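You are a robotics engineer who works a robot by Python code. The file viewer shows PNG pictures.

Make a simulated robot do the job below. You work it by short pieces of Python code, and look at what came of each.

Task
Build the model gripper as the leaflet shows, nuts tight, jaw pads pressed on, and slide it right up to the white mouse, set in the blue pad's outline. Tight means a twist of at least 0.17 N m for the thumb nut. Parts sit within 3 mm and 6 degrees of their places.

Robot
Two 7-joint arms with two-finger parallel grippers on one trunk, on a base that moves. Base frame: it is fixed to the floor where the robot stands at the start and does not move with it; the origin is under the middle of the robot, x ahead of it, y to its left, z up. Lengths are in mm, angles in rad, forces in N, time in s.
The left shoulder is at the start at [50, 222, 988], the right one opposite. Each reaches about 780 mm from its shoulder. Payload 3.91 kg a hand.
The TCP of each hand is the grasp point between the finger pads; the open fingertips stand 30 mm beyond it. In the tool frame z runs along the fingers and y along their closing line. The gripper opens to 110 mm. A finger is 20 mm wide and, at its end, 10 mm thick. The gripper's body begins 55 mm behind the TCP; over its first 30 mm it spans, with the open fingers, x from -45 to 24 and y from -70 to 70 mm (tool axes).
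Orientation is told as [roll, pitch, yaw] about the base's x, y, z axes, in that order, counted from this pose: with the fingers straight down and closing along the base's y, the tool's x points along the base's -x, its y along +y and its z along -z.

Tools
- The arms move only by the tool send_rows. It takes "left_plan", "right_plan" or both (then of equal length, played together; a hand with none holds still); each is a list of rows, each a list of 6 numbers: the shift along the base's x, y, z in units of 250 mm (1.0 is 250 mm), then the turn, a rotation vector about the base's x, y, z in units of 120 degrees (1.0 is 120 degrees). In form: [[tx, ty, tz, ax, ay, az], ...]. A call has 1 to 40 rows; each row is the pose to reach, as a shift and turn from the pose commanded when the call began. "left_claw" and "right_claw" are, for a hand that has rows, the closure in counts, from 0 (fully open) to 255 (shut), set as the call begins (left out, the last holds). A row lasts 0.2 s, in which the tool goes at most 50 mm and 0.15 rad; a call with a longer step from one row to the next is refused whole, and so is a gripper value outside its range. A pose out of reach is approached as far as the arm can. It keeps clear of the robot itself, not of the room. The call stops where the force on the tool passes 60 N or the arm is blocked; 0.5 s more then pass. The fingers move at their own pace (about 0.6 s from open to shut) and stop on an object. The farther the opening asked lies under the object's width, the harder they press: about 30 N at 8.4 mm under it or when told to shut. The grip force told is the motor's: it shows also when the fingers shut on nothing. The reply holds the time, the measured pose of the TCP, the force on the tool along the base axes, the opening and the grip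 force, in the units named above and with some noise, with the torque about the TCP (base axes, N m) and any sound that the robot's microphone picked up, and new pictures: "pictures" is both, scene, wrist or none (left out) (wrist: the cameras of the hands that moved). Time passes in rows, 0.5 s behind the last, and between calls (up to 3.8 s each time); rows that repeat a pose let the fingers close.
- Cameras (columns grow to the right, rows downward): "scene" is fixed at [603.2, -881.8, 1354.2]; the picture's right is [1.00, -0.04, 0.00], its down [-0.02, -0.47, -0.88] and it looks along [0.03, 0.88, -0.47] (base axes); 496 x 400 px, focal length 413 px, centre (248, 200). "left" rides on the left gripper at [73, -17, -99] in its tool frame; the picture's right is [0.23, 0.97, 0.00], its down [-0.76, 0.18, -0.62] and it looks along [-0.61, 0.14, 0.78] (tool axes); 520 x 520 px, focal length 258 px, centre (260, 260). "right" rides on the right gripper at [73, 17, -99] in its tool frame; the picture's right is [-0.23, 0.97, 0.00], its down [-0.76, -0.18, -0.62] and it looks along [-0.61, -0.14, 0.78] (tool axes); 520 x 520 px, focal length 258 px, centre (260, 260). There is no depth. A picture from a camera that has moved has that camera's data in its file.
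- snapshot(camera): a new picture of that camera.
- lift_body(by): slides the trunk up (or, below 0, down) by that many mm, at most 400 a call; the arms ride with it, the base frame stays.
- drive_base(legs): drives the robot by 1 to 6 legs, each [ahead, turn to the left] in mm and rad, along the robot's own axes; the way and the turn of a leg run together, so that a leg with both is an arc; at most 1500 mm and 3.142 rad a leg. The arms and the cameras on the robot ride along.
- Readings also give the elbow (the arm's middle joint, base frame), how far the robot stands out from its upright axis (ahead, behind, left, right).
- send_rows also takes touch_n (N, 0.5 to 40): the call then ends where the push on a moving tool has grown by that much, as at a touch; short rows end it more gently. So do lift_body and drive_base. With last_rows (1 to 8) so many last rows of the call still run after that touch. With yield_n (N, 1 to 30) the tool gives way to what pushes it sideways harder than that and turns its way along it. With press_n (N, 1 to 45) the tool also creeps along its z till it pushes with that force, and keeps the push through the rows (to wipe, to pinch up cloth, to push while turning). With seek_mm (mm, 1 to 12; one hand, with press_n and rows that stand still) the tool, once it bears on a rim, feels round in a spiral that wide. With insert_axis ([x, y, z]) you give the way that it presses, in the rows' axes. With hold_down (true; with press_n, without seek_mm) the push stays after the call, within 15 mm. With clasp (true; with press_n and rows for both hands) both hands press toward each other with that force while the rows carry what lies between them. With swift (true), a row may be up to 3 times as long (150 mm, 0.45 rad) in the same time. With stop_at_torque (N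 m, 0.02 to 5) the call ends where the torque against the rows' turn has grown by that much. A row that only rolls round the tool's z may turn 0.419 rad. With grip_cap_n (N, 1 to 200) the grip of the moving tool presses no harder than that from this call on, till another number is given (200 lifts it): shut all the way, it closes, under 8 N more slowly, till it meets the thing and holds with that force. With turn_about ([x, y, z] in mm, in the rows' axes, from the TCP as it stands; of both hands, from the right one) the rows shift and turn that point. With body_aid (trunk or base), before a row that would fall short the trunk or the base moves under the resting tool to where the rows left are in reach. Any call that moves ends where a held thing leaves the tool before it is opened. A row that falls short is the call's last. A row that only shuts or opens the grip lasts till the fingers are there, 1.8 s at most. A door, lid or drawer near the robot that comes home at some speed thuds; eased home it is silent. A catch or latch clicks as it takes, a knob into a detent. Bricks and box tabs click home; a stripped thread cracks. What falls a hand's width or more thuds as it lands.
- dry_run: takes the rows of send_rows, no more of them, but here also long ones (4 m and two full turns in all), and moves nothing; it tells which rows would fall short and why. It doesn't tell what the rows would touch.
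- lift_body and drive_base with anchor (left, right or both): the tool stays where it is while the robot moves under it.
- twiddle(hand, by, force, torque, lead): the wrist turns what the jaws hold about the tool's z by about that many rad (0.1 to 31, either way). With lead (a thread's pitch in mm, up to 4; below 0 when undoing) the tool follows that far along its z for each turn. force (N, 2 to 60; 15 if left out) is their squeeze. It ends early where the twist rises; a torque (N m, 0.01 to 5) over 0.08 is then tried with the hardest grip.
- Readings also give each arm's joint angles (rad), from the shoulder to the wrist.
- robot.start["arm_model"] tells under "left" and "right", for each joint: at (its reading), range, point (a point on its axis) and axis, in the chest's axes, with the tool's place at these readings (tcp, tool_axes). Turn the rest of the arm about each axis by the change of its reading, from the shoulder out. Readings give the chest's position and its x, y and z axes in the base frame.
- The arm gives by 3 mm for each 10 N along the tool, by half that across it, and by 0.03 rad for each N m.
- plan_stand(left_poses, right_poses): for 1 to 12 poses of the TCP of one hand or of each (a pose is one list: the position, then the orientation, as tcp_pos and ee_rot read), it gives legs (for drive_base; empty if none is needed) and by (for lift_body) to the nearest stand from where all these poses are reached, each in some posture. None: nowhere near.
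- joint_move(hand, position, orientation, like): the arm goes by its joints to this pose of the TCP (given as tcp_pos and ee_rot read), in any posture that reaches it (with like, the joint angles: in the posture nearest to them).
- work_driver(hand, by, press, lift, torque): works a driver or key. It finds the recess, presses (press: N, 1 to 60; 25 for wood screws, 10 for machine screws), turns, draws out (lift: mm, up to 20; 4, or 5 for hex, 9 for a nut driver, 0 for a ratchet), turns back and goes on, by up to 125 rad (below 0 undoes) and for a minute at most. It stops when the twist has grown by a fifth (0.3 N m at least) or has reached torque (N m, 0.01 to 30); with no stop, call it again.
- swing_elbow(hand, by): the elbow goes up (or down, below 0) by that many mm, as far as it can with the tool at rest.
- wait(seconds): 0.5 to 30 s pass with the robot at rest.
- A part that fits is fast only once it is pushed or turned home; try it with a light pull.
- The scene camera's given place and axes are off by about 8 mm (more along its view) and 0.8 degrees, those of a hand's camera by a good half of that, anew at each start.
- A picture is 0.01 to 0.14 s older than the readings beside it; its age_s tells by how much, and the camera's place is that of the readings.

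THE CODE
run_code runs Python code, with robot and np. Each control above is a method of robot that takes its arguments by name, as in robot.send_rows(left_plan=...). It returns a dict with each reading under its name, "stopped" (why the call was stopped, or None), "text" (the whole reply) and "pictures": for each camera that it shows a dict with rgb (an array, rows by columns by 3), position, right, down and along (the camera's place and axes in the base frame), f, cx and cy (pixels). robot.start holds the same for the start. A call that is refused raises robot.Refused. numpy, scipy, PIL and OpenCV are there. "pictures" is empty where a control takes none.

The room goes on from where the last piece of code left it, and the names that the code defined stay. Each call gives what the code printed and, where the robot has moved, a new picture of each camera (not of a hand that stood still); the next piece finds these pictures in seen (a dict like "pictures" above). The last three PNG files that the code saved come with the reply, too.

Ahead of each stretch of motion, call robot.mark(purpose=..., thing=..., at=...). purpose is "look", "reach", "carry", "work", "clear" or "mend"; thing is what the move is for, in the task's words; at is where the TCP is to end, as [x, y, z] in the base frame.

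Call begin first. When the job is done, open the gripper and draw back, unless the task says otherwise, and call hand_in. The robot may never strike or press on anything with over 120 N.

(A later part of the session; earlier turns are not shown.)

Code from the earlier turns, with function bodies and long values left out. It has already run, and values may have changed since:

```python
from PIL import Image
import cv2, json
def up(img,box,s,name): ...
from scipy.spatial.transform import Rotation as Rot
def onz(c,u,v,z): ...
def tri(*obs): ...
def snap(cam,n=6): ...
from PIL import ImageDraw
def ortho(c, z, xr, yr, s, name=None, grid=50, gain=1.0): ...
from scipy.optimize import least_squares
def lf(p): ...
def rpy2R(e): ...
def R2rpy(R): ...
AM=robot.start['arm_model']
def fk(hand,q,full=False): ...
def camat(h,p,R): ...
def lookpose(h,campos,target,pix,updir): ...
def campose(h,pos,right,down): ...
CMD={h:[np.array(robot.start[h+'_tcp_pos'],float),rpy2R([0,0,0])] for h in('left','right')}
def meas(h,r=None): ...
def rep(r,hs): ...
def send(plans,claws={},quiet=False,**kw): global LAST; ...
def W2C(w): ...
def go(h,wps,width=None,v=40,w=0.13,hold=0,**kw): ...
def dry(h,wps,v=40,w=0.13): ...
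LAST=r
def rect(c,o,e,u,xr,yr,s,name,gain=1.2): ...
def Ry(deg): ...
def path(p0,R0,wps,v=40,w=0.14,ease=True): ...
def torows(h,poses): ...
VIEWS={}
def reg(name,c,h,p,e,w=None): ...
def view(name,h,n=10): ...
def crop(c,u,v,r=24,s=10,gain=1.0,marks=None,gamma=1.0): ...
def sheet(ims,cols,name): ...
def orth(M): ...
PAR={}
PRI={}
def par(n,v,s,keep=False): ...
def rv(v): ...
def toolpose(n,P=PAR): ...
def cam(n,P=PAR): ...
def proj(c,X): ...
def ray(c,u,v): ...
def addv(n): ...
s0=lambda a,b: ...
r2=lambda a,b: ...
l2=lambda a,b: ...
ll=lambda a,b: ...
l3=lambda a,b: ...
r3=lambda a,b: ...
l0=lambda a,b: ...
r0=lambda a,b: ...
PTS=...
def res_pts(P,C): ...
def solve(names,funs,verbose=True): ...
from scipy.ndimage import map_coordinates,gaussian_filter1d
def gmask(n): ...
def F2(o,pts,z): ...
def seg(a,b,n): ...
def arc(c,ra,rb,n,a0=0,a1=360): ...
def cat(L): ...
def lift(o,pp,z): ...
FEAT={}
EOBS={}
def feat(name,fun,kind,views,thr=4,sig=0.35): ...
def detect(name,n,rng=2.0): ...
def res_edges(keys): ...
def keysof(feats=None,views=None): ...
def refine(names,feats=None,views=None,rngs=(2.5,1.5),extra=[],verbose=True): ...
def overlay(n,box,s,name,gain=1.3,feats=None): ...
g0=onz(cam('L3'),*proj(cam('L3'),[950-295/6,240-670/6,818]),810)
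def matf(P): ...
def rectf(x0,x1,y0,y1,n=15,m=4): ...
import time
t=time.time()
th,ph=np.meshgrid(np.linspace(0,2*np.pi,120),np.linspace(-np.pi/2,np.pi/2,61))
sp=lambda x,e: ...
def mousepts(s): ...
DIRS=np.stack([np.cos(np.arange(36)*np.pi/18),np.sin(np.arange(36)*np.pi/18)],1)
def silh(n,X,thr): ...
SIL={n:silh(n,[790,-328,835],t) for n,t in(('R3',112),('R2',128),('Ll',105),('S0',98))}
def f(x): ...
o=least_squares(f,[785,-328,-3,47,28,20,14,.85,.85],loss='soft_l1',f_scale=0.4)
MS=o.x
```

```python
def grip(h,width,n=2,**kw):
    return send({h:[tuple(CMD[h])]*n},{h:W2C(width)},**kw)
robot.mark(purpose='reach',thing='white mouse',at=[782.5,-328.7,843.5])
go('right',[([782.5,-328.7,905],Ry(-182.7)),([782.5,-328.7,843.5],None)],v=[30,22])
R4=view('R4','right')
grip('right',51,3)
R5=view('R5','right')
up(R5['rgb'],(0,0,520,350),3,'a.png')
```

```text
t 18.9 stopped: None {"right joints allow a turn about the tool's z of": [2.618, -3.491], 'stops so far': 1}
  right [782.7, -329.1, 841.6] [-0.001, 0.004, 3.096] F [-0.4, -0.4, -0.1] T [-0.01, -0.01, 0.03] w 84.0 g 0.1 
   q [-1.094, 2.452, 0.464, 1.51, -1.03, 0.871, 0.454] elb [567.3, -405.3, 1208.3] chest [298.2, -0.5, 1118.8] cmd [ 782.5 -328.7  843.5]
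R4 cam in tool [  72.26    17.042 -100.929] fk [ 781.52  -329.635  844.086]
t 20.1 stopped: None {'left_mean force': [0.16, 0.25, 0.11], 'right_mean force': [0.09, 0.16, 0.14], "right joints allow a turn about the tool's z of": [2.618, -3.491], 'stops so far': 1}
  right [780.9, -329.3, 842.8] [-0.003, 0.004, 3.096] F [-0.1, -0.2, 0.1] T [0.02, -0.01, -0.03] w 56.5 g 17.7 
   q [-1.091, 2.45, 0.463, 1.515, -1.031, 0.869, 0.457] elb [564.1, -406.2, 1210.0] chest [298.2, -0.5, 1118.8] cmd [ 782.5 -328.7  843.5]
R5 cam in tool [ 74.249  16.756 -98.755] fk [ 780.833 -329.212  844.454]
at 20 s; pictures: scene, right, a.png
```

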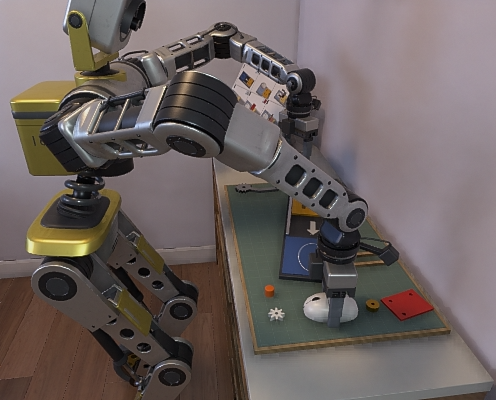

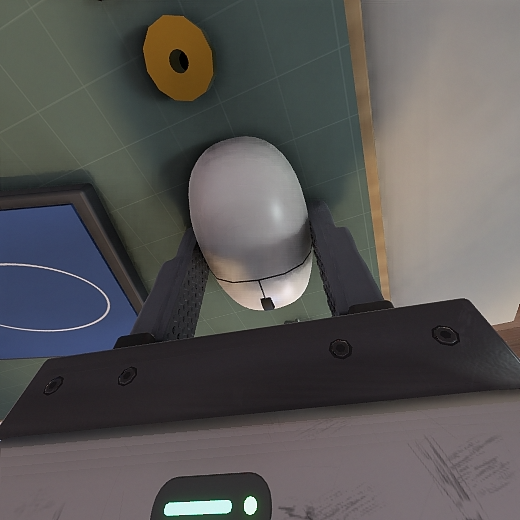

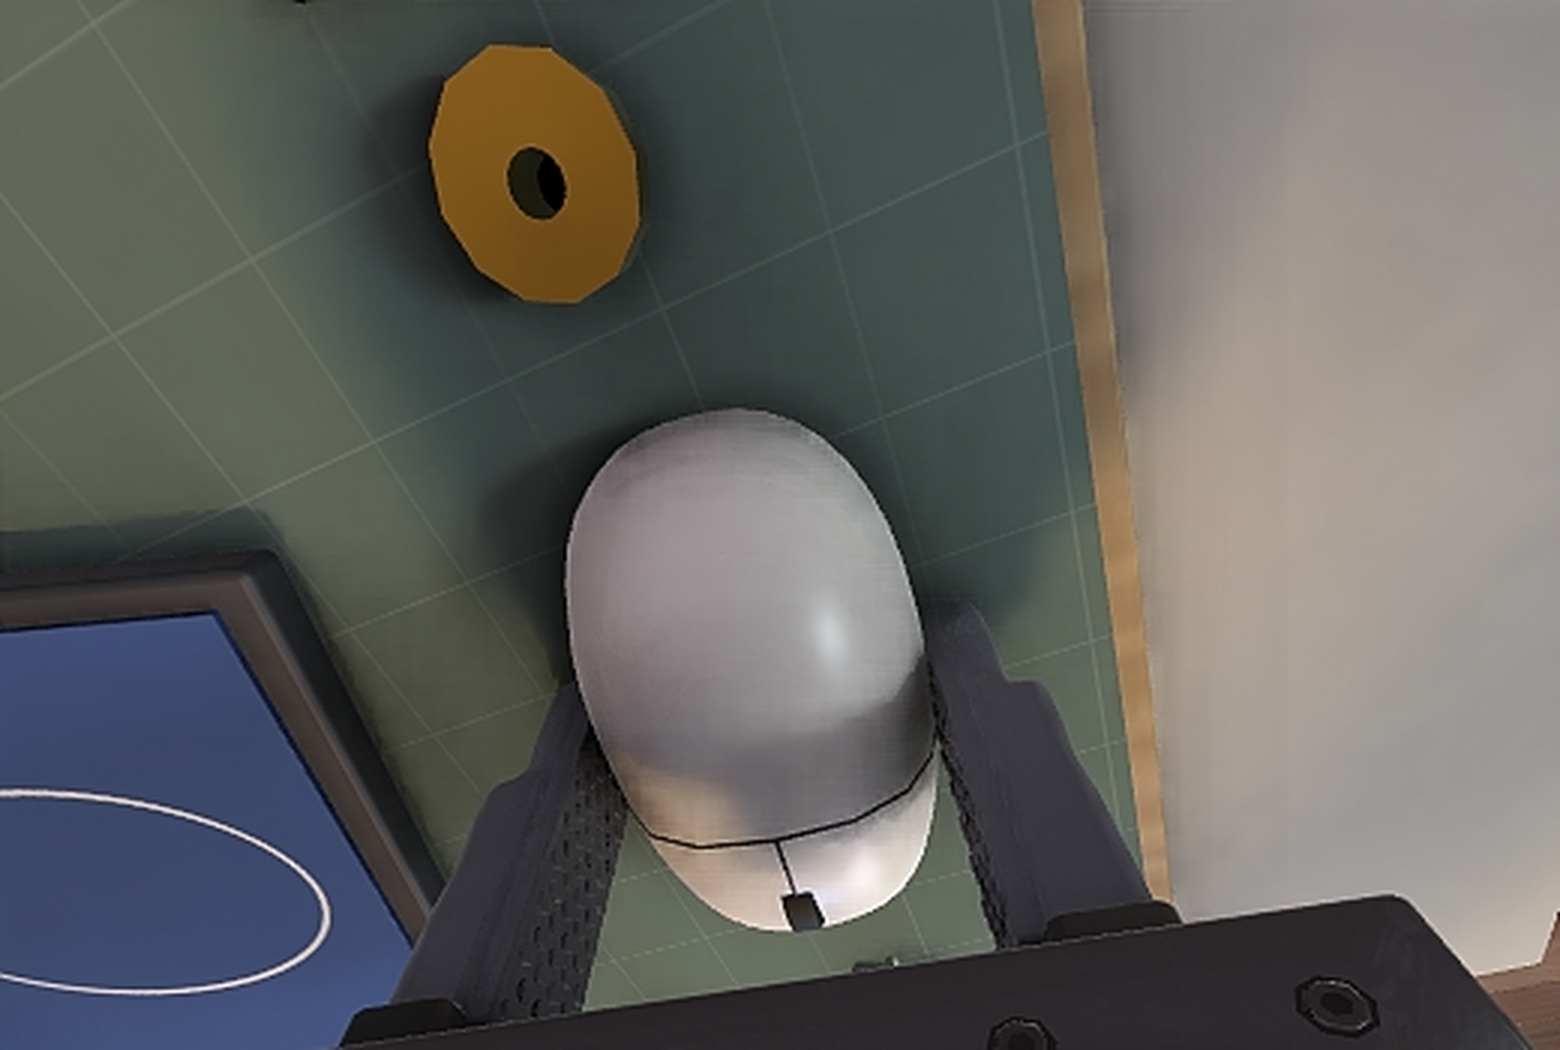

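```python
from scipy.spatial import ConvexHull
def locate(n,feats=('mat','ell','blue'),rngs=(3,2,1.5),more=[]):
    addv(n)
    for f in feats:
        if n not in FEAT[f]['views']: FEAT[f]['views'].append(n)
    refine(['v_'+n]+more,list(feats),[n],rngs)
    p,R=toolpose(n);print(n,'tool',p.round(2),np.degrees(R2rpy(R)).round(2),'| cmd',CMD[VIEWS[n]['hand']][0],np.degrees(R2rpy(CMD[VIEWS[n]['hand']][1])).round(2),{f:len(EOBS[(f,n)][0]) for f in feats if (f,n) in EOBS})
for n in('R4','R5'): locate(n,('mat','ell','blue','nut2','nut2h'))
def mworld(x): return mousepts(x[3:])@Rot.from_euler('z',x[2],degrees=True).as_matrix().T+[x[0],x[1],PAR['mat'][3]]
def siledge(n,P,rng=4):
    c=cam(n);a=proj(c,P);pts=a[(a@DIRS.T).argmax(0)];s=np.arange(-rng-2,rng+2,0.1);Q=pts[:,None]+s[None,:,None]*DIRS[:,None]
    pr=map_coordinates(c['rgb'][...,0],[Q[...,1]-.5,Q[...,0]-.5],order=3);g=-gaussian_filter1d(pr,6,axis=1,order=1)
    return (pts*DIRS).sum(1)+s[g.argmax(1)]
x=MS.copy()
for it in range(3):
    SIL={n:siledge(n,mworld(x),4 if it==0 else 2) for n in('R3','R2','R4','Ll','S0')}
    o=least_squares(f,x,loss='soft_l1',f_scale=0.3,bounds=([700,-400,-20,30,20,5,1,.5,.3],[900,-300,20,60,40,40,30,1.2,1.3]));x=o.x
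print(x);print(o.fun.reshape(5,-1).round(1));MS=x
SIL={'R5':siledge('R5',mworld(x))};o=least_squares(lambda y:f(np.r_[y,MS[3:]]),MS[:3],loss='soft_l1',f_scale=.3);print('gripped',o.x)
p,R=toolpose('R5');MIN=R.T@(np.r_[o.x[:2],810]-p);print(MIN,o.x[2]+180-np.degrees(R2rpy(R)[2]))
```

```text
rms 0.6421029445595974 153
v_R4 [-0.21 -0.61  0.56  1.79  1.7   0.18] +- [0.04 0.05 0.11 0.79 0.97 0.53]
R4 tool [ 782.06 -329.58  843.02] [ -0.18   0.05 177.37] | cmd [ 782.5 -328.7  843.5] [  0.    0.  177.3] {'mat': 78, 'ell': 24, 'blue': 9, 'nut2': 24, 'nut2h': 12}
rms 0.627843955607053 154
v_R5 [-0.37 -0.45  0.54  0.37  1.7  -0.4 ] +- [0.04 0.04 0.12 0.87 0.97 0.44]
R5 tool [ 781.14 -329.54  843.1 ] [ -0.22   0.1  177.38] | cmd [ 782.5 -328.7  843.5] [  0.    0.  177.3] {'mat': 64, 'ell': 36, 'blue': 12, 'nut2': 24, 'nut2h': 12}
[ 782.233 -328.432   -1.901   49.071   29.023   30.372    5.493    0.796    0.779]
[[-0.4  0.  -0.2  0.2  0.2 -0.  -0.  -0.2 -0.2 -0.5 -0.1 -0.6 -0.2 -0.1 -0.1 -0.1  0.2 -0.3 -0.3 -0.1 -0.1  0.   0.3  0.2 -0.1  0.  -0.1  0.2 -0.2
   0.   0.  -0.1 -0.1  0.  -0.1 -0.2]
 [-0.  -0.2 -0.   0.1  0.   0.   0.2  0.1 -0.1  0.  -0.1 -0.1  0.   0.  -0.1 -0.1 -0.2 -0.  -0.  -0.1  0.1  0.2 -0.1 -0.1 -0.1 -0.1 -0.2 -0.2 -0.2
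   0.1 -0.1 -0.2  0.2 -0.1  0.1 -0.1]
 [ 0.1  0.5  0.2 -0.1 -0.   0.1  0.3  0.6 -0.1  0.1  0.2 -0.1 -0.   0.3  0.2  1.2 -0.2  0.3  0.2 -0.2 -0.4  0.3  0.3  0.   0.1 -0.2  0.   0.1 -0.3
   0.4  0.   0.   0.   0.1  0.2 -0. ]
 [ 0.2 -0.3 -0.3 -0.2 -0.3 -0.3 -0.4 -0.4 -0.1 -0.7 -0.1 -0.4 -0.3 -0.6 -0.4 -0.5 -0.5 -0.1 -0.1 -0.1  0.   0.1  0.   0.1  0.3  0.1  0.1  0.1 -0.
   0.1 -0.   0.1  0.3  2.5  2.6  0.3]
 [ 0.   0.1 -0.3 -0.3 -0.2 -0.3 -0.1 -0.  -0.1 -0.2 -0.2 -0.  -0.1 -0.1 -0.1 -0.1 -0.  -0.1  0.2 -0.1  0.1  0.2  0.1 -0.1  0.3 -0.1  0.1 -0.1  0.1
  -0.2  0.2  0.2 -0.2 -0.1  0.2  0.1]]
gripped [ 781.263 -329.179   -1.74 ]
[ 0.046 -0.235 33.097] 0.8803241145987784
at 20 s; pictures: none, as the robot has not moved
```

```python
robot.mark(purpose='carry',thing="white mouse into the blue pad's outline",at=[776,-176.7,856.7])
go('right',[([782,-324,888],Ry(-178)),([776.2,-176.8,888],Ry(-101.5)),([776.2,-176.8,860.5],None)],v=[25,35,18])
R6=view('R6','right');locate('R6',('mat','ell','blue'))
p,R=toolpose('R6');print('mouse at',p+R@MIN)
overlay('R6',(0,0,520,350),3,'a.png',1)
```

```text
t 22.9 stopped: None {'right hand out of reach, approached as far as the arm can': 'row 12 (row 12: joint 1, 2 at its end (1 is at the shoulder); short by 4.0 mm and 0.035 rad)', "right joints allow a turn about the tool's z of": [3.316, -2.618], 'stops so far': 1}
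  right [775.6, -194.3, 888.0] [0.0, 0.0, -1.915] F [0.5, -0.7, -0.3] T [0.01, 0.0, 0.04] w 56.5 g 17.4 
   q [-1.161, 2.562, 0.84, 1.632, -1.216, 1.082, -0.391] elb [587.8, -370.9, 1205.8] chest [298.1, -0.6, 1118.8] cmd [ 775.6 -194.3  888. ]
R6 cam in tool [ 73.55   17.295 -99.9  ] fk [ 775.605 -194.557  889.935]
rms 0.5956734189472002 219
v_R6 [ 0.07  0.71  0.61 -0.23  1.37  0.37] +- [0.07 0.08 0.06 0.89 0.7  0.36]
R6 tool [ 775.78 -193.35  888.92] [  -0.09   -0.06 -109.71] | cmd [ 775.6 -194.3  888. ] [   0.      0.   -109.72] {'mat': 148, 'ell': 29, 'blue': 36}
mouse at [ 775.513 -193.24   855.824]
at 23 s; pictures: scene, right, a.png
```

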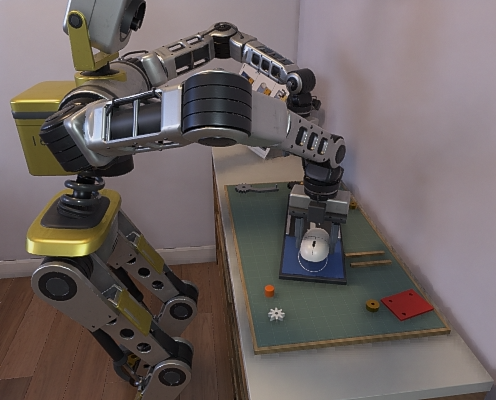

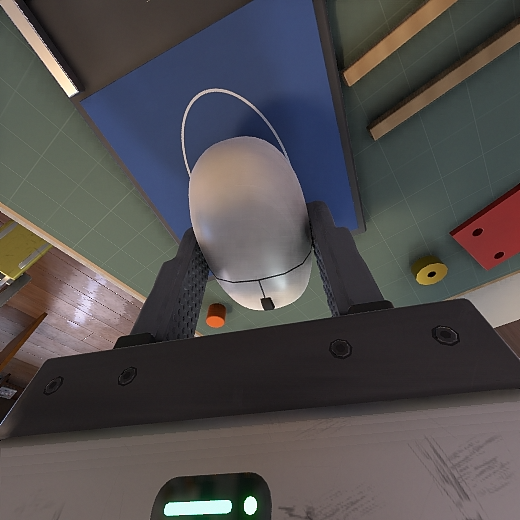

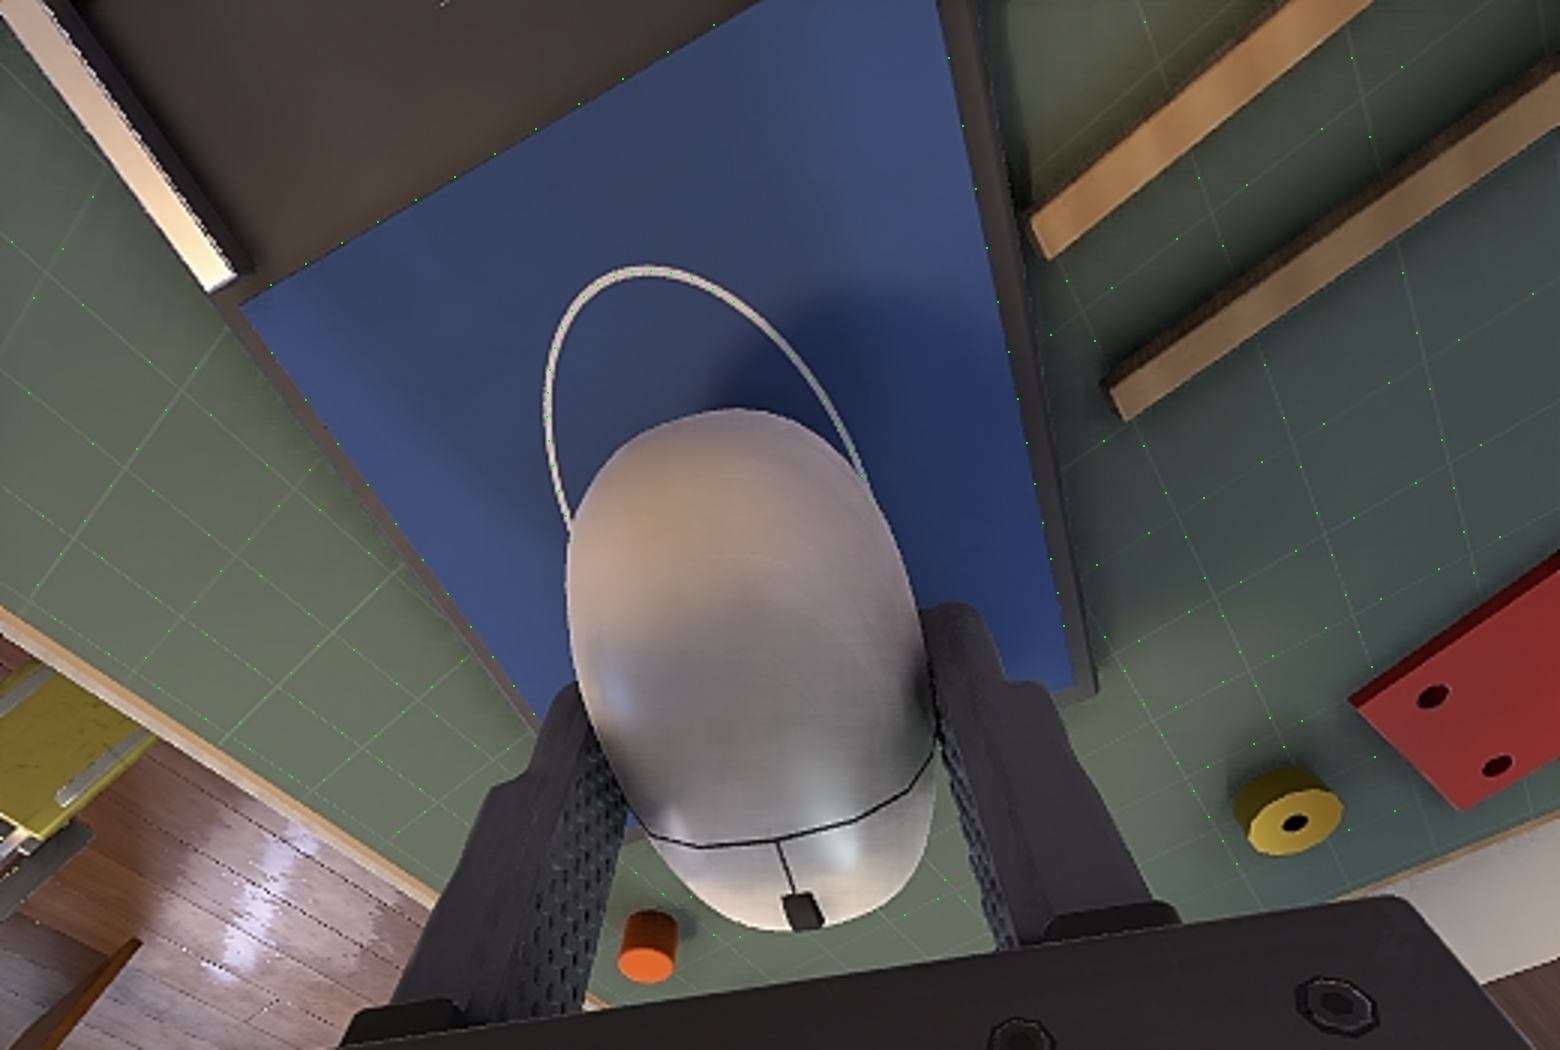

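```python
def ik(h,p,R,q0,base=None,free=False):
    x,y,z,a=base or (*LAST['chest position'],LAST['robot x, y, heading'][2])
    Q=rv([0,0,a]);pl=Q.T@(np.array(p,float)-[x,y,z]);Rl=Q.T@R;rg=np.array(AM[h]['range'])
    def f(q):
        T,RR=fk(h,q);m=np.minimum(q-rg[:,0],rg[:,1]-q)
        return np.r_[(T-pl),200*Rot.from_matrix(RR@Rl.T).as_rotvec(),0.3*np.exp(-np.clip(m,-.5,9)*5)]
    o=least_squares(f,q0);q=o.x;m=np.minimum(q-rg[:,0],rg[:,1]-q)
    return q.round(2),'err %.1f margin %.2f j%d'%(np.linalg.norm(o.fun[:6]),m.min(),m.argmin()+1),(Q@fk(h,q,True)[2][3]+[x,y,z]).round()
qR=np.array(LAST['right_joint angles']);qL=np.array(LAST['left_joint angles'])
dry('right',[([776.2,-176.8,880],Ry(-101.5)),([776.2,-176.8,857],None)])
for z,a in((1119,0),(1060,0),(1000,0),(1119,.1),(1119,.15),(1119,.2),(1070,.1)):
    print(z,a,ik('right',[776,-177,857],Ry(-101.5),qR,(298,0,z,a)),ik('right',[776,-177,930],Ry(-101.5),qR,(298,0,z,a))[1],'| L post',ik('left',[836,15,860],Ry(123),qL,(298,0,z,a))[1])
qN=qR+[np.pi,0,-np.pi,0,0,0,0];qN[1]=np.pi-qR[1]
for a in(0,.1,.15):
    print(a)
    for p,yw,d in(([681,-334,842],-183,0),([843,50,860],-100,0),([905,-322,841],19,-2),([925,-316,841],19,-2),([840,31,868],-190,0),([860,-324,842],-60,0)):
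        print('  ',p,ik('right',p,Ry(yw),qN+[0,0,0,0,0,0,-d],(298,0,1119,a)))
```

```text
right hand would fall short: row 1, 2, 3 (row 1: joint 1, 2 at its end (1 is at the shoulder); short by 6.0 mm and 0.035 rad; another posture of the arm reaches the last pose; with body_aid the robot looks for a place from which the rows are in reach)
1119 0 (array([-1.21,  2.64,  0.79,  1.6 , -1.22,  0.99, -0.5 ]), 'err 0.0 margin -0.08 j2', array([ 604., -352., 1199.])) err 0.0 margin -0.01 j2 | L post err 0.0 margin 0.48 j2
1060 0 (array([-1.13,  2.58,  0.89,  1.63, -1.19,  1.14, -0.51]), 'err 0.0 margin -0.02 j2', array([ 589., -366., 1159.])) err 0.0 margin 0.03 j2 | L post err 0.0 margin 0.49 j2
1000 0 (array([-1.07,  2.55,  1.01,  1.62, -1.16,  1.31, -0.52]), 'err 0.0 margin 0.02 j2', array([ 577., -375., 1114.])) err 0.0 margin 0.03 j2 | L post err 0.0 margin 0.47 j2
1119 0.1 (array([-1.12,  2.53,  0.67,  1.71, -1.22,  0.93, -0.45]), 'err 0.0 margin 0.03 j1', array([ 618., -352., 1214.])) err 0.0 margin 0.11 j2 | L post err 0.0 margin 0.30 j2
1119 0.15 (array([-1.08,  2.48,  0.61,  1.76, -1.23,  0.91, -0.43]), 'err 0.0 margin 0.08 j1', array([ 624., -352., 1219.])) err 0.0 margin 0.17 j2 | L post err 0.0 margin 0.19 j2
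1119 0.2 (array([-1.03,  2.42,  0.54,  1.81, -1.25,  0.89, -0.41]), 'err 0.0 margin 0.13 j1', array([ 630., -353., 1224.])) err 0.0 margin 0.24 j2 | L post err 0.0 margin 0.06 j2
1070 0.1 (array([-1.04,  2.48,  0.75,  1.74, -1.2 ,  1.07, -0.47]), 'err 0.0 margin 0.09 j2', array([ 603., -367., 1179.])) err 0.0 margin 0.15 j2 | L post err 0.0 margin 0.31 j2
0
   [681, -334, 842] (array([ 1.47,  1.26, -1.75,  1.95, -1.7 ,  1.33,  0.76]), 'err 0.0 margin 0.56 j4', array([ 456., -500., 1105.]))
   [843, 50, 860] (array([ 1.44, -0.19, -1.61,  0.63, -1.63,  1.46, -0.57]), 'err 0.0 margin 0.21 j2', array([ 634., -147., 1082.]))
   [905, -322, 841] (array([ 1.6 ,  0.4 , -2.26,  0.58, -0.97,  1.24,  2.88]), 'err 0.0 margin 0.13 j7', array([ 628., -324., 1113.]))
   [925, -316, 841] (array([ 1.46,  0.22, -2.18,  0.14, -0.95,  1.37,  2.71]), 'err 3.1 margin 0.10 j4', array([ 639., -270., 1074.]))
   [840, 31, 868] (array([ 1.48, -0.09, -1.66,  0.78, -1.58,  1.45,  1.05]), 'err 0.0 margin 0.31 j2', array([ 641., -176., 1092.]))
   [860, -324, 842] (array([ 1.51,  0.69, -1.79,  1.03, -1.48,  1.33, -1.76]), 'err 0.0 margin 0.68 j6', array([ 589., -397., 1100.]))
0.1
   [681, -334, 842] (array([ 1.38,  1.44, -1.68,  2.03, -1.72,  1.32,  0.76]), 'err 0.0 margin 0.49 j4', array([ 457., -501., 1106.]))
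   [843, 50, 860] (array([ 1.5 ,  0.02, -1.72,  0.88, -1.53,  1.41, -0.43]), 'err 0.0 margin 0.42 j2', array([ 664., -172., 1095.]))
   [905, -322, 841] (array([ 1.71,  0.59, -2.38,  0.83, -0.95,  1.15,  2.96]), 'err 0.0 margin 0.05 j7', array([ 638., -345., 1139.]))
   [925, -316, 841] (array([ 1.61,  0.51, -2.27,  0.61, -0.96,  1.23,  2.89]), 'err 0.0 margin 0.12 j7', array([ 649., -321., 1116.]))
   [840, 31, 868] (array([ 1.55,  0.09, -1.77,  0.99, -1.48,  1.39,  1.16]), 'err 0.0 margin 0.50 j2', array([ 667., -195., 1108.]))
   [860, -324, 842] (array([ 1.51,  0.88, -1.78,  1.18, -1.51,  1.32, -1.7 ]), 'err 0.0 margin 0.69 j6', array([ 594., -412., 1102.]))
0.15
   [681, -334, 842] (array([ 1.27,  1.52, -1.57,  2.06, -1.73,  1.31,  0.76]), 'err 0.0 margin 0.45 j4', array([ 458., -500., 1109.]))
   [843, 50, 860] (array([ 1.53,  0.11, -1.77,  0.98, -1.49,  1.38, -0.38]), 'err 0.0 margin 0.51 j2', array([ 677., -180., 1103.]))
   [905, -322, 841] (array([ 1.75,  0.68, -2.41,  0.92, -0.97,  1.12,  2.99]), 'err 0.0 margin 0.01 j7', array([ 642., -352., 1147.]))
   [925, -316, 841] (array([ 1.66,  0.61, -2.33,  0.73, -0.96,  1.18,  2.93]), 'err 0.0 margin 0.07 j7', array([ 654., -332., 1129.]))
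   [840, 31, 868] (array([ 1.57,  0.18, -1.81,  1.08, -1.46,  1.36,  1.21]), 'err 0.0 margin 0.58 j2', array([ 679., -202., 1115.]))
   [860, -324, 842] (array([ 1.51,  0.98, -1.77,  1.24, -1.52,  1.32, -1.68]), 'err 0.0 margin 0.69 j6', array([ 596., -418., 1103.]))
at 23 s; pictures: scene
```

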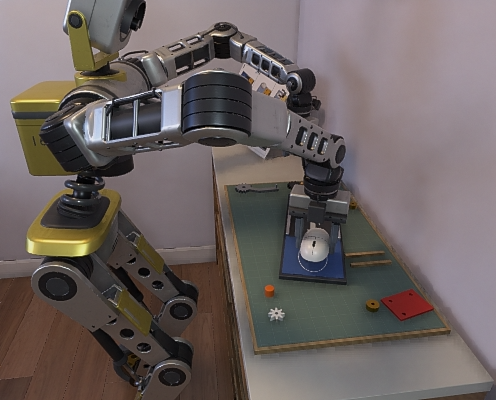

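```python
robot.mark(purpose='carry',thing="white mouse into the blue pad's outline",at=[776,-176.7,856.7])
r=robot.drive_base(legs=[[0,0.12]],anchor='both');LAST=r;print(r['text'])
for h in CMD: CMD[h]=list(meas(h))
dry('right',[([776.2,-176.8,875],Ry(-101.5)),([776.2,-176.8,856],None)])
```

```text
time_s: 25.0
left_tcp_pos: [788.7, 182.3, 926.8]
left_ee_rot: [-0.005, 0.002, -2.566]
left_ft_force: [-0.4, -0.8, 0.7]
left_ft_torque: [0.03, 0.0, 0.01]
left_width: 71.9
left_finger_force: 0.0
left_joint angles: [1.85, 0.428, -2.004, 1.429, -1.269, 1.309, 1.361]
left_elbow: [575.4, 366.5, 1186.3]
right_tcp_pos: [775.4, -194.3, 887.7]
right_ee_rot: [0.0, 0.004, -1.918]
right_ft_force: [-1.0, 0.5, -0.6]
right_ft_torque: [0.0, 0.02, 0.0]
right_width: 56.5
right_finger_force: 18.0
right_joint angles: [-1.068, 2.388, 0.738, 1.766, -1.267, 1.058, -0.323]
right_elbow: [603.4, -382.1, 1214.1]
trunk travel left (down, up): [-359.0, 123.0]
robot x, y, heading: [295.3, 1.7, 0.126]
stands out: [592.0, 293.0, 402.0, 491.0]
chest position: [298.2, -0.5, 1118.8]
chest axes: [[0.9927, 0.1204, -0.0001], [-0.1204, 0.9927, 0.0], [0.0001, 0.0, 1.0]]
stops so far: 1
every row is in reach
at 25 s; pictures: scene
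```

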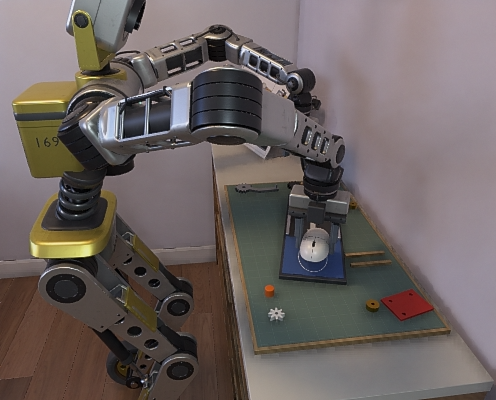

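```python
def view(name,h,n=10):
    c=reg(name,snap(h,n),h,LAST[h+'_tcp_pos'],LAST[h+'_ee_rot'],LAST[h+'_width']);c['q']=LAST[h+'_joint angles'];return c
def sync(n): CMD[VIEWS[n]['hand']]=list(toolpose(n))
view('R7','right');locate('R7');sync('R7')
go('right',[([776.0,-176.6,873],Ry(-101.5)),([776.0,-176.6,860],None)],v=[14,10])
view('R8','right');locate('R8')
p,R=toolpose('R8');print('mouse at',p+R@MIN)
```

```text
rms 0.5724968401441901 223
v_R7 [-0.05  0.53  0.85 -1.56  0.75 -1.16] +- [0.07 0.08 0.06 0.87 0.69 0.36]
R7 tool [ 775.59 -193.28  888.66] [  -0.01    0.19 -109.96] | cmd [ 775.4 -194.3  887.7] [   0.      0.23 -109.89] {'mat': 153, 'ell': 28, 'blue': 36}
t 26.3 stopped: None {"right joints allow a turn about the tool's z of": [3.491, -2.443], 'stops so far': 1}
  right [775.6, -178.6, 859.9] [-0.001, 0.003, -1.771] F [-1.1, -0.7, -1.1] T [0.03, 0.0, -0.02] w 56.5 g 17.5 
   q [-1.15, 2.447, 0.744, 1.738, -1.295, 0.998, -0.424] elb [615.4, -366.0, 1201.3] chest [298.2, -0.5, 1118.8] cmd [ 776.  -176.6  860. ]
rms 0.7684803319192853 186
v_R8 [ 0.18  0.59  0.23 -0.11  1.58 -1.8 ] +- [0.06 0.05 0.05 0.88 0.65 0.38]
R8 tool [ 776.21 -177.59  860.15] [  -0.15    0.13 -101.57] | cmd [ 776.  -176.6  860. ] [   0.     0.  -101.5] {'mat': 119, 'ell': 22, 'blue': 39}
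mouse at [ 775.919 -177.406  827.051]
at 26 s; pictures: scene, right
```

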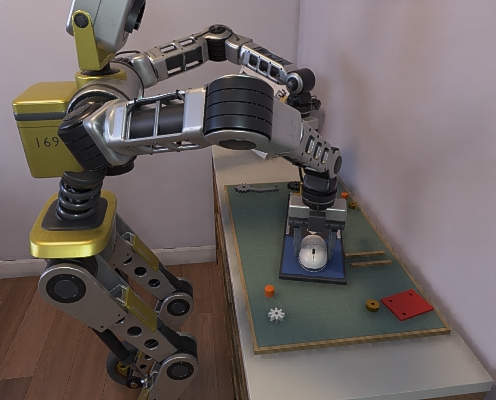

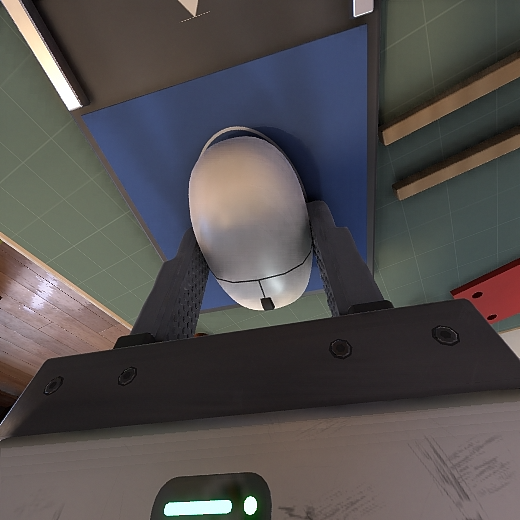

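```python
sync('R8')
dry('right',[([776.3,-176.9,856.0],Ry(-101.5))],v=2)
go('right',[([776.3,-176.9,856.0],Ry(-101.5))],v=2)
view('R9','right');locate('R9')
p,R=toolpose('R9');print('mouse at',p+R@MIN)
```

```text
every row is in reach
t 27.6 stopped: None {"right joints allow a turn about the tool's z of": [3.491, -2.443], 'stops so far': 1}
  right [777.7, -176.2, 857.8] [-0.003, 0.003, -1.771] F [0.6, -1.0, 2.5] T [-0.03, 0.1, 0.0] w 56.5 g 18.3 
   q [-1.159, 2.454, 0.744, 1.731, -1.295, 0.993, -0.422] elb [619.8, -364.4, 1197.5] chest [298.0, -0.6, 1118.8] cmd [ 776.3 -176.9  856. ]
rms 0.760324515893573 183
v_R9 [-0.69  0.   -0.42 -0.77  1.45 -1.01] +- [0.06 0.05 0.05 0.86 0.63 0.39]
R9 tool [ 776.45 -176.04  857.  ] [  -0.24    0.1  -101.54] | cmd [ 776.3 -176.9  856. ] [   0.     0.  -101.5] {'mat': 118, 'ell': 21, 'blue': 38}
mouse at [ 776.11  -175.866  823.908]
at 28 s; pictures: scene, right
```

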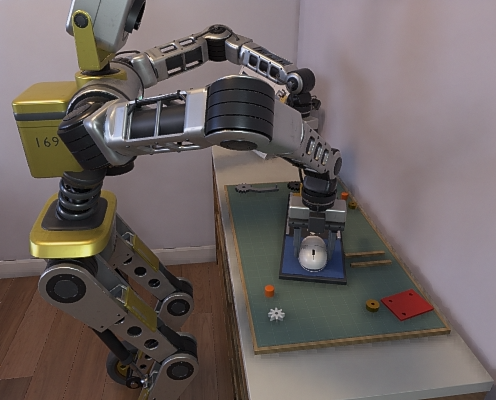

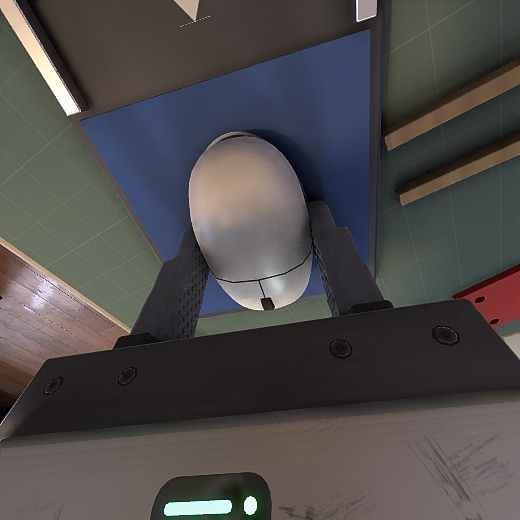

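```python
BASE=(298.1,-0.5,1118.8,0.1207)
def fkw(h,q):
    Q=rv([0,0,BASE[3]]);T,R,P=fk(h,q,True);return Q@T+BASE[:3],Q@R,P@Q.T+BASE[:3]
qR=np.array(LAST['right_joint angles'])
for A in([776,-177,960],[700,-300,1000],[660,-370,990]):
    qa=ik('right',A,Ry(-90),qR,BASE);qb=ik('right',[681,-334,940],Ry(-71.5),qN,BASE);print(qa,qb)
    for s in np.linspace(0,1,7):
        T,R,P=fkw('right',qa[0]*(1-s)+qb[0]*s);print('   ',T.round(),np.degrees(R2rpy(R)).round(),P[3].round())
dry('right',[([776.3,-176.5,905],None),([681,-334,985],Ry(-71.5))])
```

```text
(array([-0.95,  2.4 ,  0.82,  1.76, -1.16,  1.22, -0.67]), 'err 0.0 margin 0.16 j2', array([ 591., -379., 1241.])) (array([ 1.9 ,  1.51, -1.87,  2.09, -1.54,  1.58, -1.19]), 'err 0.0 margin 0.42 j6', array([ 448., -504., 1125.]))
    [ 775. -178.  960.] [ -0.   0. -90.] [ 590. -381. 1241.]
    [ 767. -326. 1018.] [   7.   -9. -101.] [ 506. -428. 1282.]
    [ 715. -424. 1031.] [   8.   -8. -110.] [ 425. -468. 1268.]
    [ 670. -454.  997.] [   5.   -3. -111.] [ 377. -496. 1218.]
    [ 658. -426.  954.] [   1.    3. -103.] [ 373. -511. 1159.]
    [ 668. -374.  933.] [  0.   5. -88.] [ 405. -512. 1123.]
    [ 682. -334.  940.] [  0.   0. -72.] [ 447. -504. 1125.]
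(array([-0.4 ,  1.99,  0.43,  2.03, -1.22,  1.41, -0.85]), 'err 0.0 margin 0.49 j4', array([ 473., -473., 1231.])) (array([ 1.9 ,  1.51, -1.87,  2.09, -1.54,  1.58, -1.19]), 'err 0.0 margin 0.42 j6', array([ 448., -504., 1125.]))
    [ 698. -300.  998.] [ -1.  -0. -90.] [ 473. -474. 1230.]
    [ 683. -352.  998.] [  1.  -1. -95.] [ 430. -491. 1218.]
    [ 667. -378.  984.] [  1.   1. -96.] [ 402. -503. 1191.]
    [ 661. -379.  963.] [  1.   4. -94.] [ 394. -510. 1158.]
    [ 663. -364.  946.] [  0.   6. -88.] [ 404. -512. 1132.]
    [ 671. -345.  938.] [  1.   5. -80.] [ 425. -509. 1120.]
    [ 682. -334.  940.] [  0.   0. -72.] [ 447. -504. 1125.]
(array([-0.7 ,  1.51,  0.96,  2.08, -1.49,  1.81, -0.98]), 'err 0.0 margin 0.19 j6', array([ 418., -510., 1109.])) (array([ 1.9 ,  1.51, -1.87,  2.09, -1.54,  1.58, -1.19]), 'err 0.0 margin 0.42 j6', array([ 448., -504., 1125.]))
    [ 662. -370.  993.] [  1.   0. -90.] [ 418. -510. 1110.]
    [ 667. -358.  980.] [  1.   1. -86.] [ 425. -509. 1106.]
    [ 672. -347.  970.] [  1.   2. -83.] [ 433. -507. 1105.]
    [ 677. -338.  961.] [  1.   2. -79.] [ 440. -506. 1107.]
    [ 680. -332.  954.] [  1.   2. -76.] [ 445. -505. 1112.]
    [ 682. -331.  947.] [  1.   1. -74.] [ 448. -504. 1118.]
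    [ 682. -334.  940.] [  0.   0. -72.] [ 447. -504. 1125.]
every row is in reach
at 28 s; pictures: scene
```

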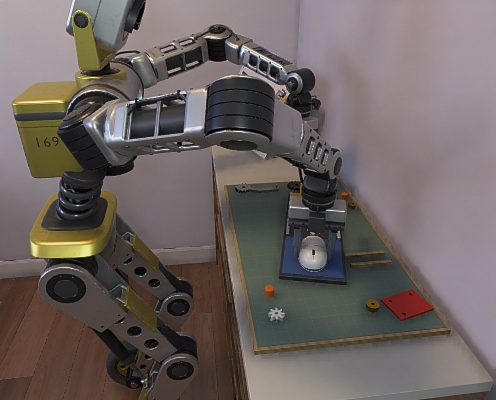

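```python
robot.mark(purpose='clear',thing='white mouse',at=[690,-320,985])
ps=[tuple(CMD['right'])]*2+path(*CMD['right'],[([776.3,-176.9,912],None),([690,-320,985],Ry(-78))],v=[28,40])
send({'right':ps},{'right':W2C(78)})
view('R10','right');locate('R10')
overlay('R10',(0,0,520,350),3,'a.png',1)
```

```text
t 30.3 stopped: None {"right joints allow a turn about the tool's z of": [4.014, -1.92], 'stops so far': 1}
  right [689.3, -319.0, 984.2] [0.008, -0.002, -1.357] F [-0.2, 1.0, 0.5] T [0.01, -0.01, 0.0] w 78.3 g 0.0 
   q [-0.538, 1.772, 0.646, 2.061, -1.375, 1.571, -1.059] elb [459.2, -495.9, 1171.7] chest [299.2, 0.4, 1116.5] cmd [ 690. -320.  985.]
rms 0.45865358846401244 248
v_R10 [-0.88  0.67  0.38  0.61  0.91 -0.45] +- [0.2  0.22 0.18 1.2  1.03 0.49]
R10 tool [ 688.58 -318.87  984.92] [  0.36  -0.04 -77.84] | cmd [ 690. -320.  985.] [  0.   0. -78.] {'mat': 211, 'ell': 11, 'blue': 20}
at 30 s; pictures: scene, right, a.png
```

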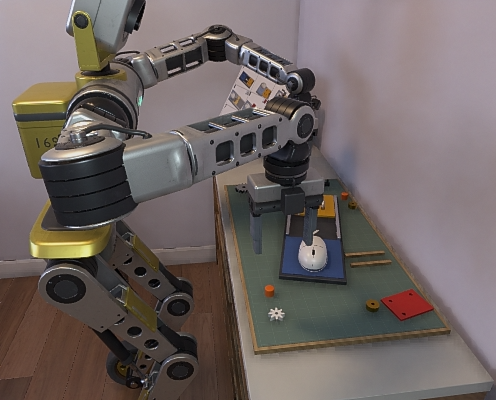

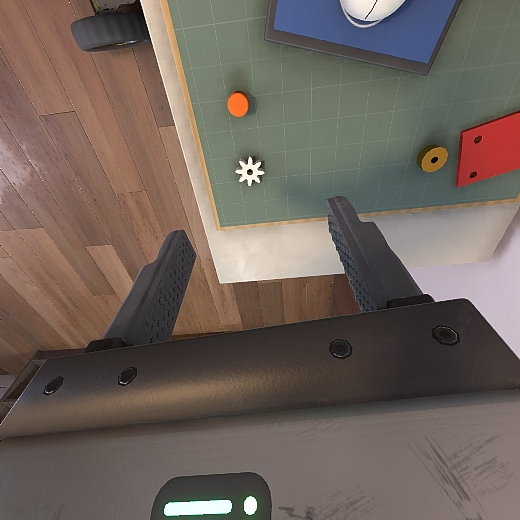

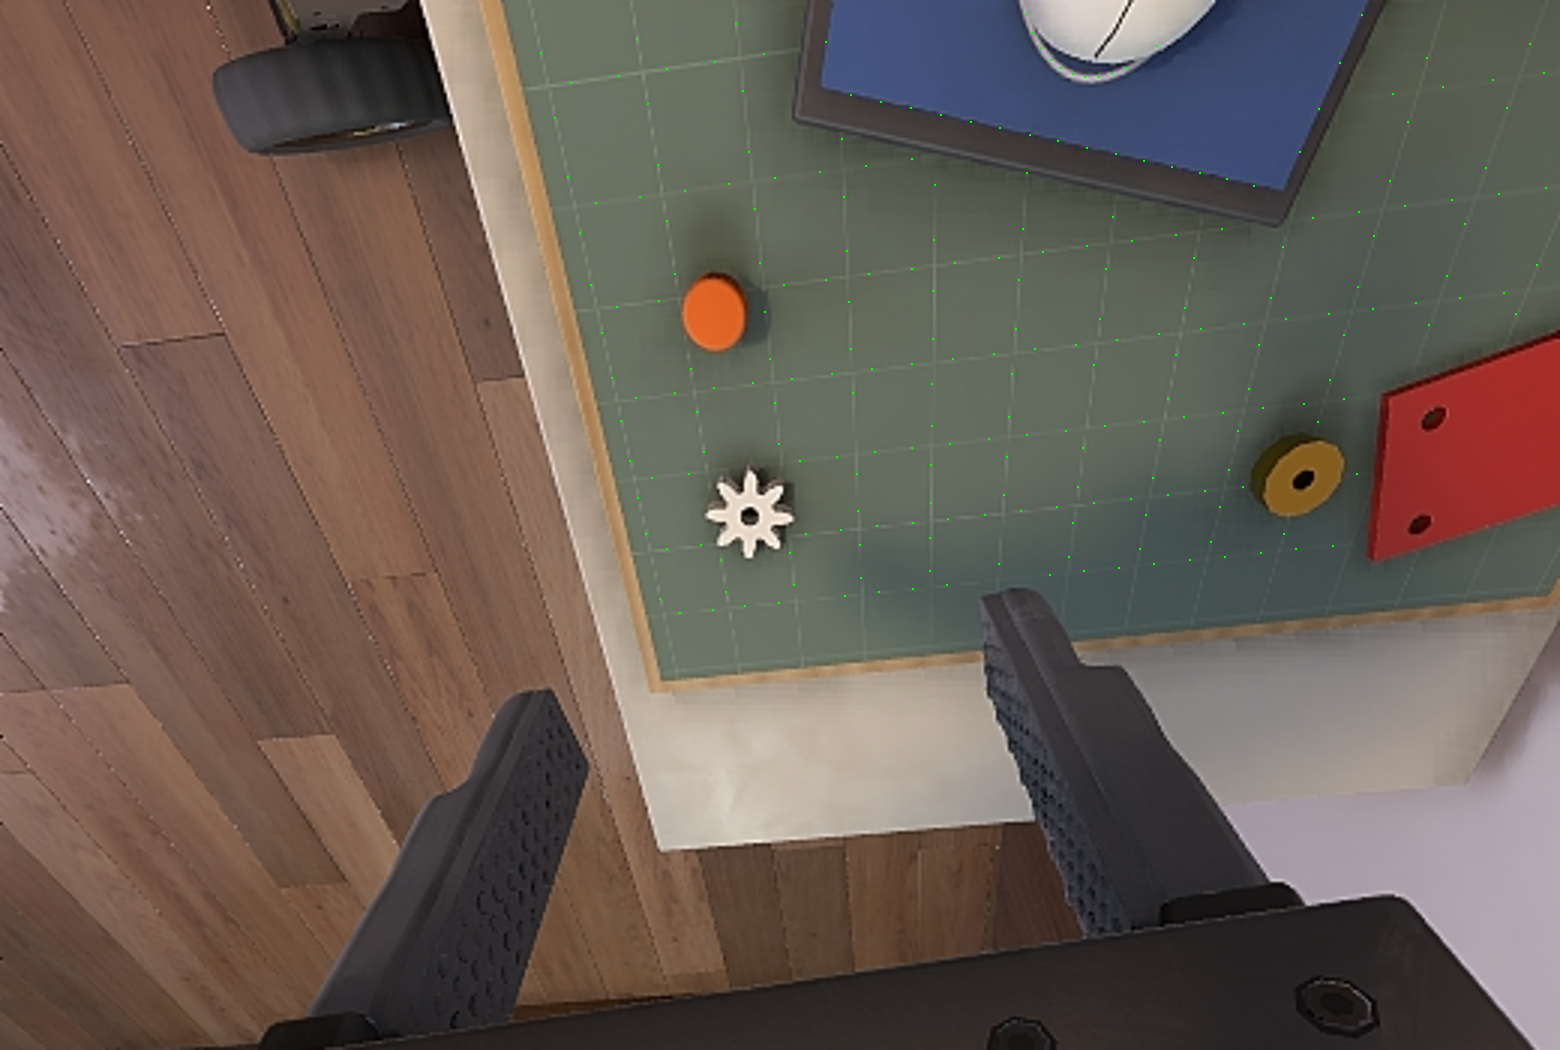

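```python
view('L4','left');locate('L4',('mat','pad1','nut1','nut1h'))
# jaw frame: x along outer segment, origin in the hole; s=+1 black (arm on +y), -1 grey
par('jaw',[5.3,19.8,26.5,40,22.5,7,3.6],np.array([1,1,1,2,2,1,1]))  # hole r, root r, tip r, bend x, offset y, half width, tooth width
TEETH={1:[-33.75-22.5*k for k in range(11)],-1:[22.5+22.5*k for k in range(12)]}
def jawpts(J,s):
    hr,rr,tr,bx,oy,hw,tw=J;L=[arc((0,0),hr,hr,20)]
    for e in(-1,1):
        L.append(seg((bx+4,s*oy+e*hw),(91,s*oy+e*hw),20))
        d=np.array([bx,s*oy]);d=d/np.linalg.norm(d);n=np.array([-d[1],d[0]]);L.append(seg(d*22+e*hw*n,d*42+e*hw*n,8))
    for a in np.radians(TEETH[s]):
        d=np.array([np.cos(a),np.sin(a)]);n=np.array([-d[1],d[0]])
        for e in(-1,1): L.append(seg(d*21.3+e*n*tw/2,d*24+e*n*tw/2,2))
    return cat(L)
par('black',[794.7,182.2,-11,818],5);par('grey',[640.8,173,6.5,818],5)
feat('black',lambda P:lift(P['black'],jawpts(P['jaw'],1),P['black'][3]),'edge',['L3','L4','L2'],thr=2,sig=.5)
feat('grey',lambda P:lift(P['grey'],jawpts(P['jaw'],-1),P['grey'][3]),'edge',['L2','R2','L3','L0','Ll'],thr=3,sig=.5)
refine(['black','grey','jaw'],['black','grey'],rngs=(2,1.5,1.2))
par('slide',[-283,-171,54,829],5);par('rail',[54.5,62,830],5)
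feat('slide',lambda P:lift(P['board'],cat([seg((P['slide'][1],-48),(P['slide'][1],48),24)]),P['slide'][3]),lambda p:p[...,0]-p[...,2],['L3','L4','L2'],thr=8,sig=.5)
feat('rail',lambda P:lift(P['board'],cat([seg((-80,s*P['rail'][k]),(-278,s*P['rail'][k]),24) if s*(2*k-1)>0 else seg((-278,s*P['rail'][k]),(-80,s*P['rail'][k]),24) for s in(-1,1) for k in(0,1)]),P['rail'][2]),lambda p:p[...,2],['L3','L4','R6','R8','S0'],thr=8,sig=.5)
refine(['slide','rail'],['slide','rail'],rngs=(4,2,1.5))
sheet([overlay('L4',(220,20,400,210),5,None,2.5,['black']),overlay('L2',(280,0,360,125),7.5,None,1.5,['grey'])],2,'a.png')
overlay('L4',(280,140,500,350),6,'b.png',1.2,['slide','rail'])
```

```text
rms 0.352913402352543 252
v_L4 [ 0.87  0.36 -0.25  0.09  0.87  0.38] +- [0.15 0.11 0.14 0.79 0.87 0.47]
L4 tool [788.19 183.17 926.4 ] [  -0.13    0.1  -146.99] | cmd [788.7 182.3 926.8] [  -0.29    0.11 -147.02] {'mat': 194, 'pad1': 24, 'nut1': 16, 'nut1h': 12}
rms 0.5422174099722366 874
black [794.37 182.02 -10.19 816.07] +- [0.07 0.08 0.09 0.25]
grey [641.06 173.38   8.22 817.93] +- [0.07 0.07 0.1  0.11]
jaw [ 5.34 19.8  26.5  40.07 22.8   7.11  4.15] +- [0.05 1.   1.   0.2  0.13 0.03 0.07]
rms 0.752902812981899 153
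slide [-283. -171.   54.  829.] +- [5. 5. 5. 5.]
rail [ 56.04  66.98 822.29] +- [0.21 0.22 0.57]
at 30 s; pictures: a.png, b.png
```

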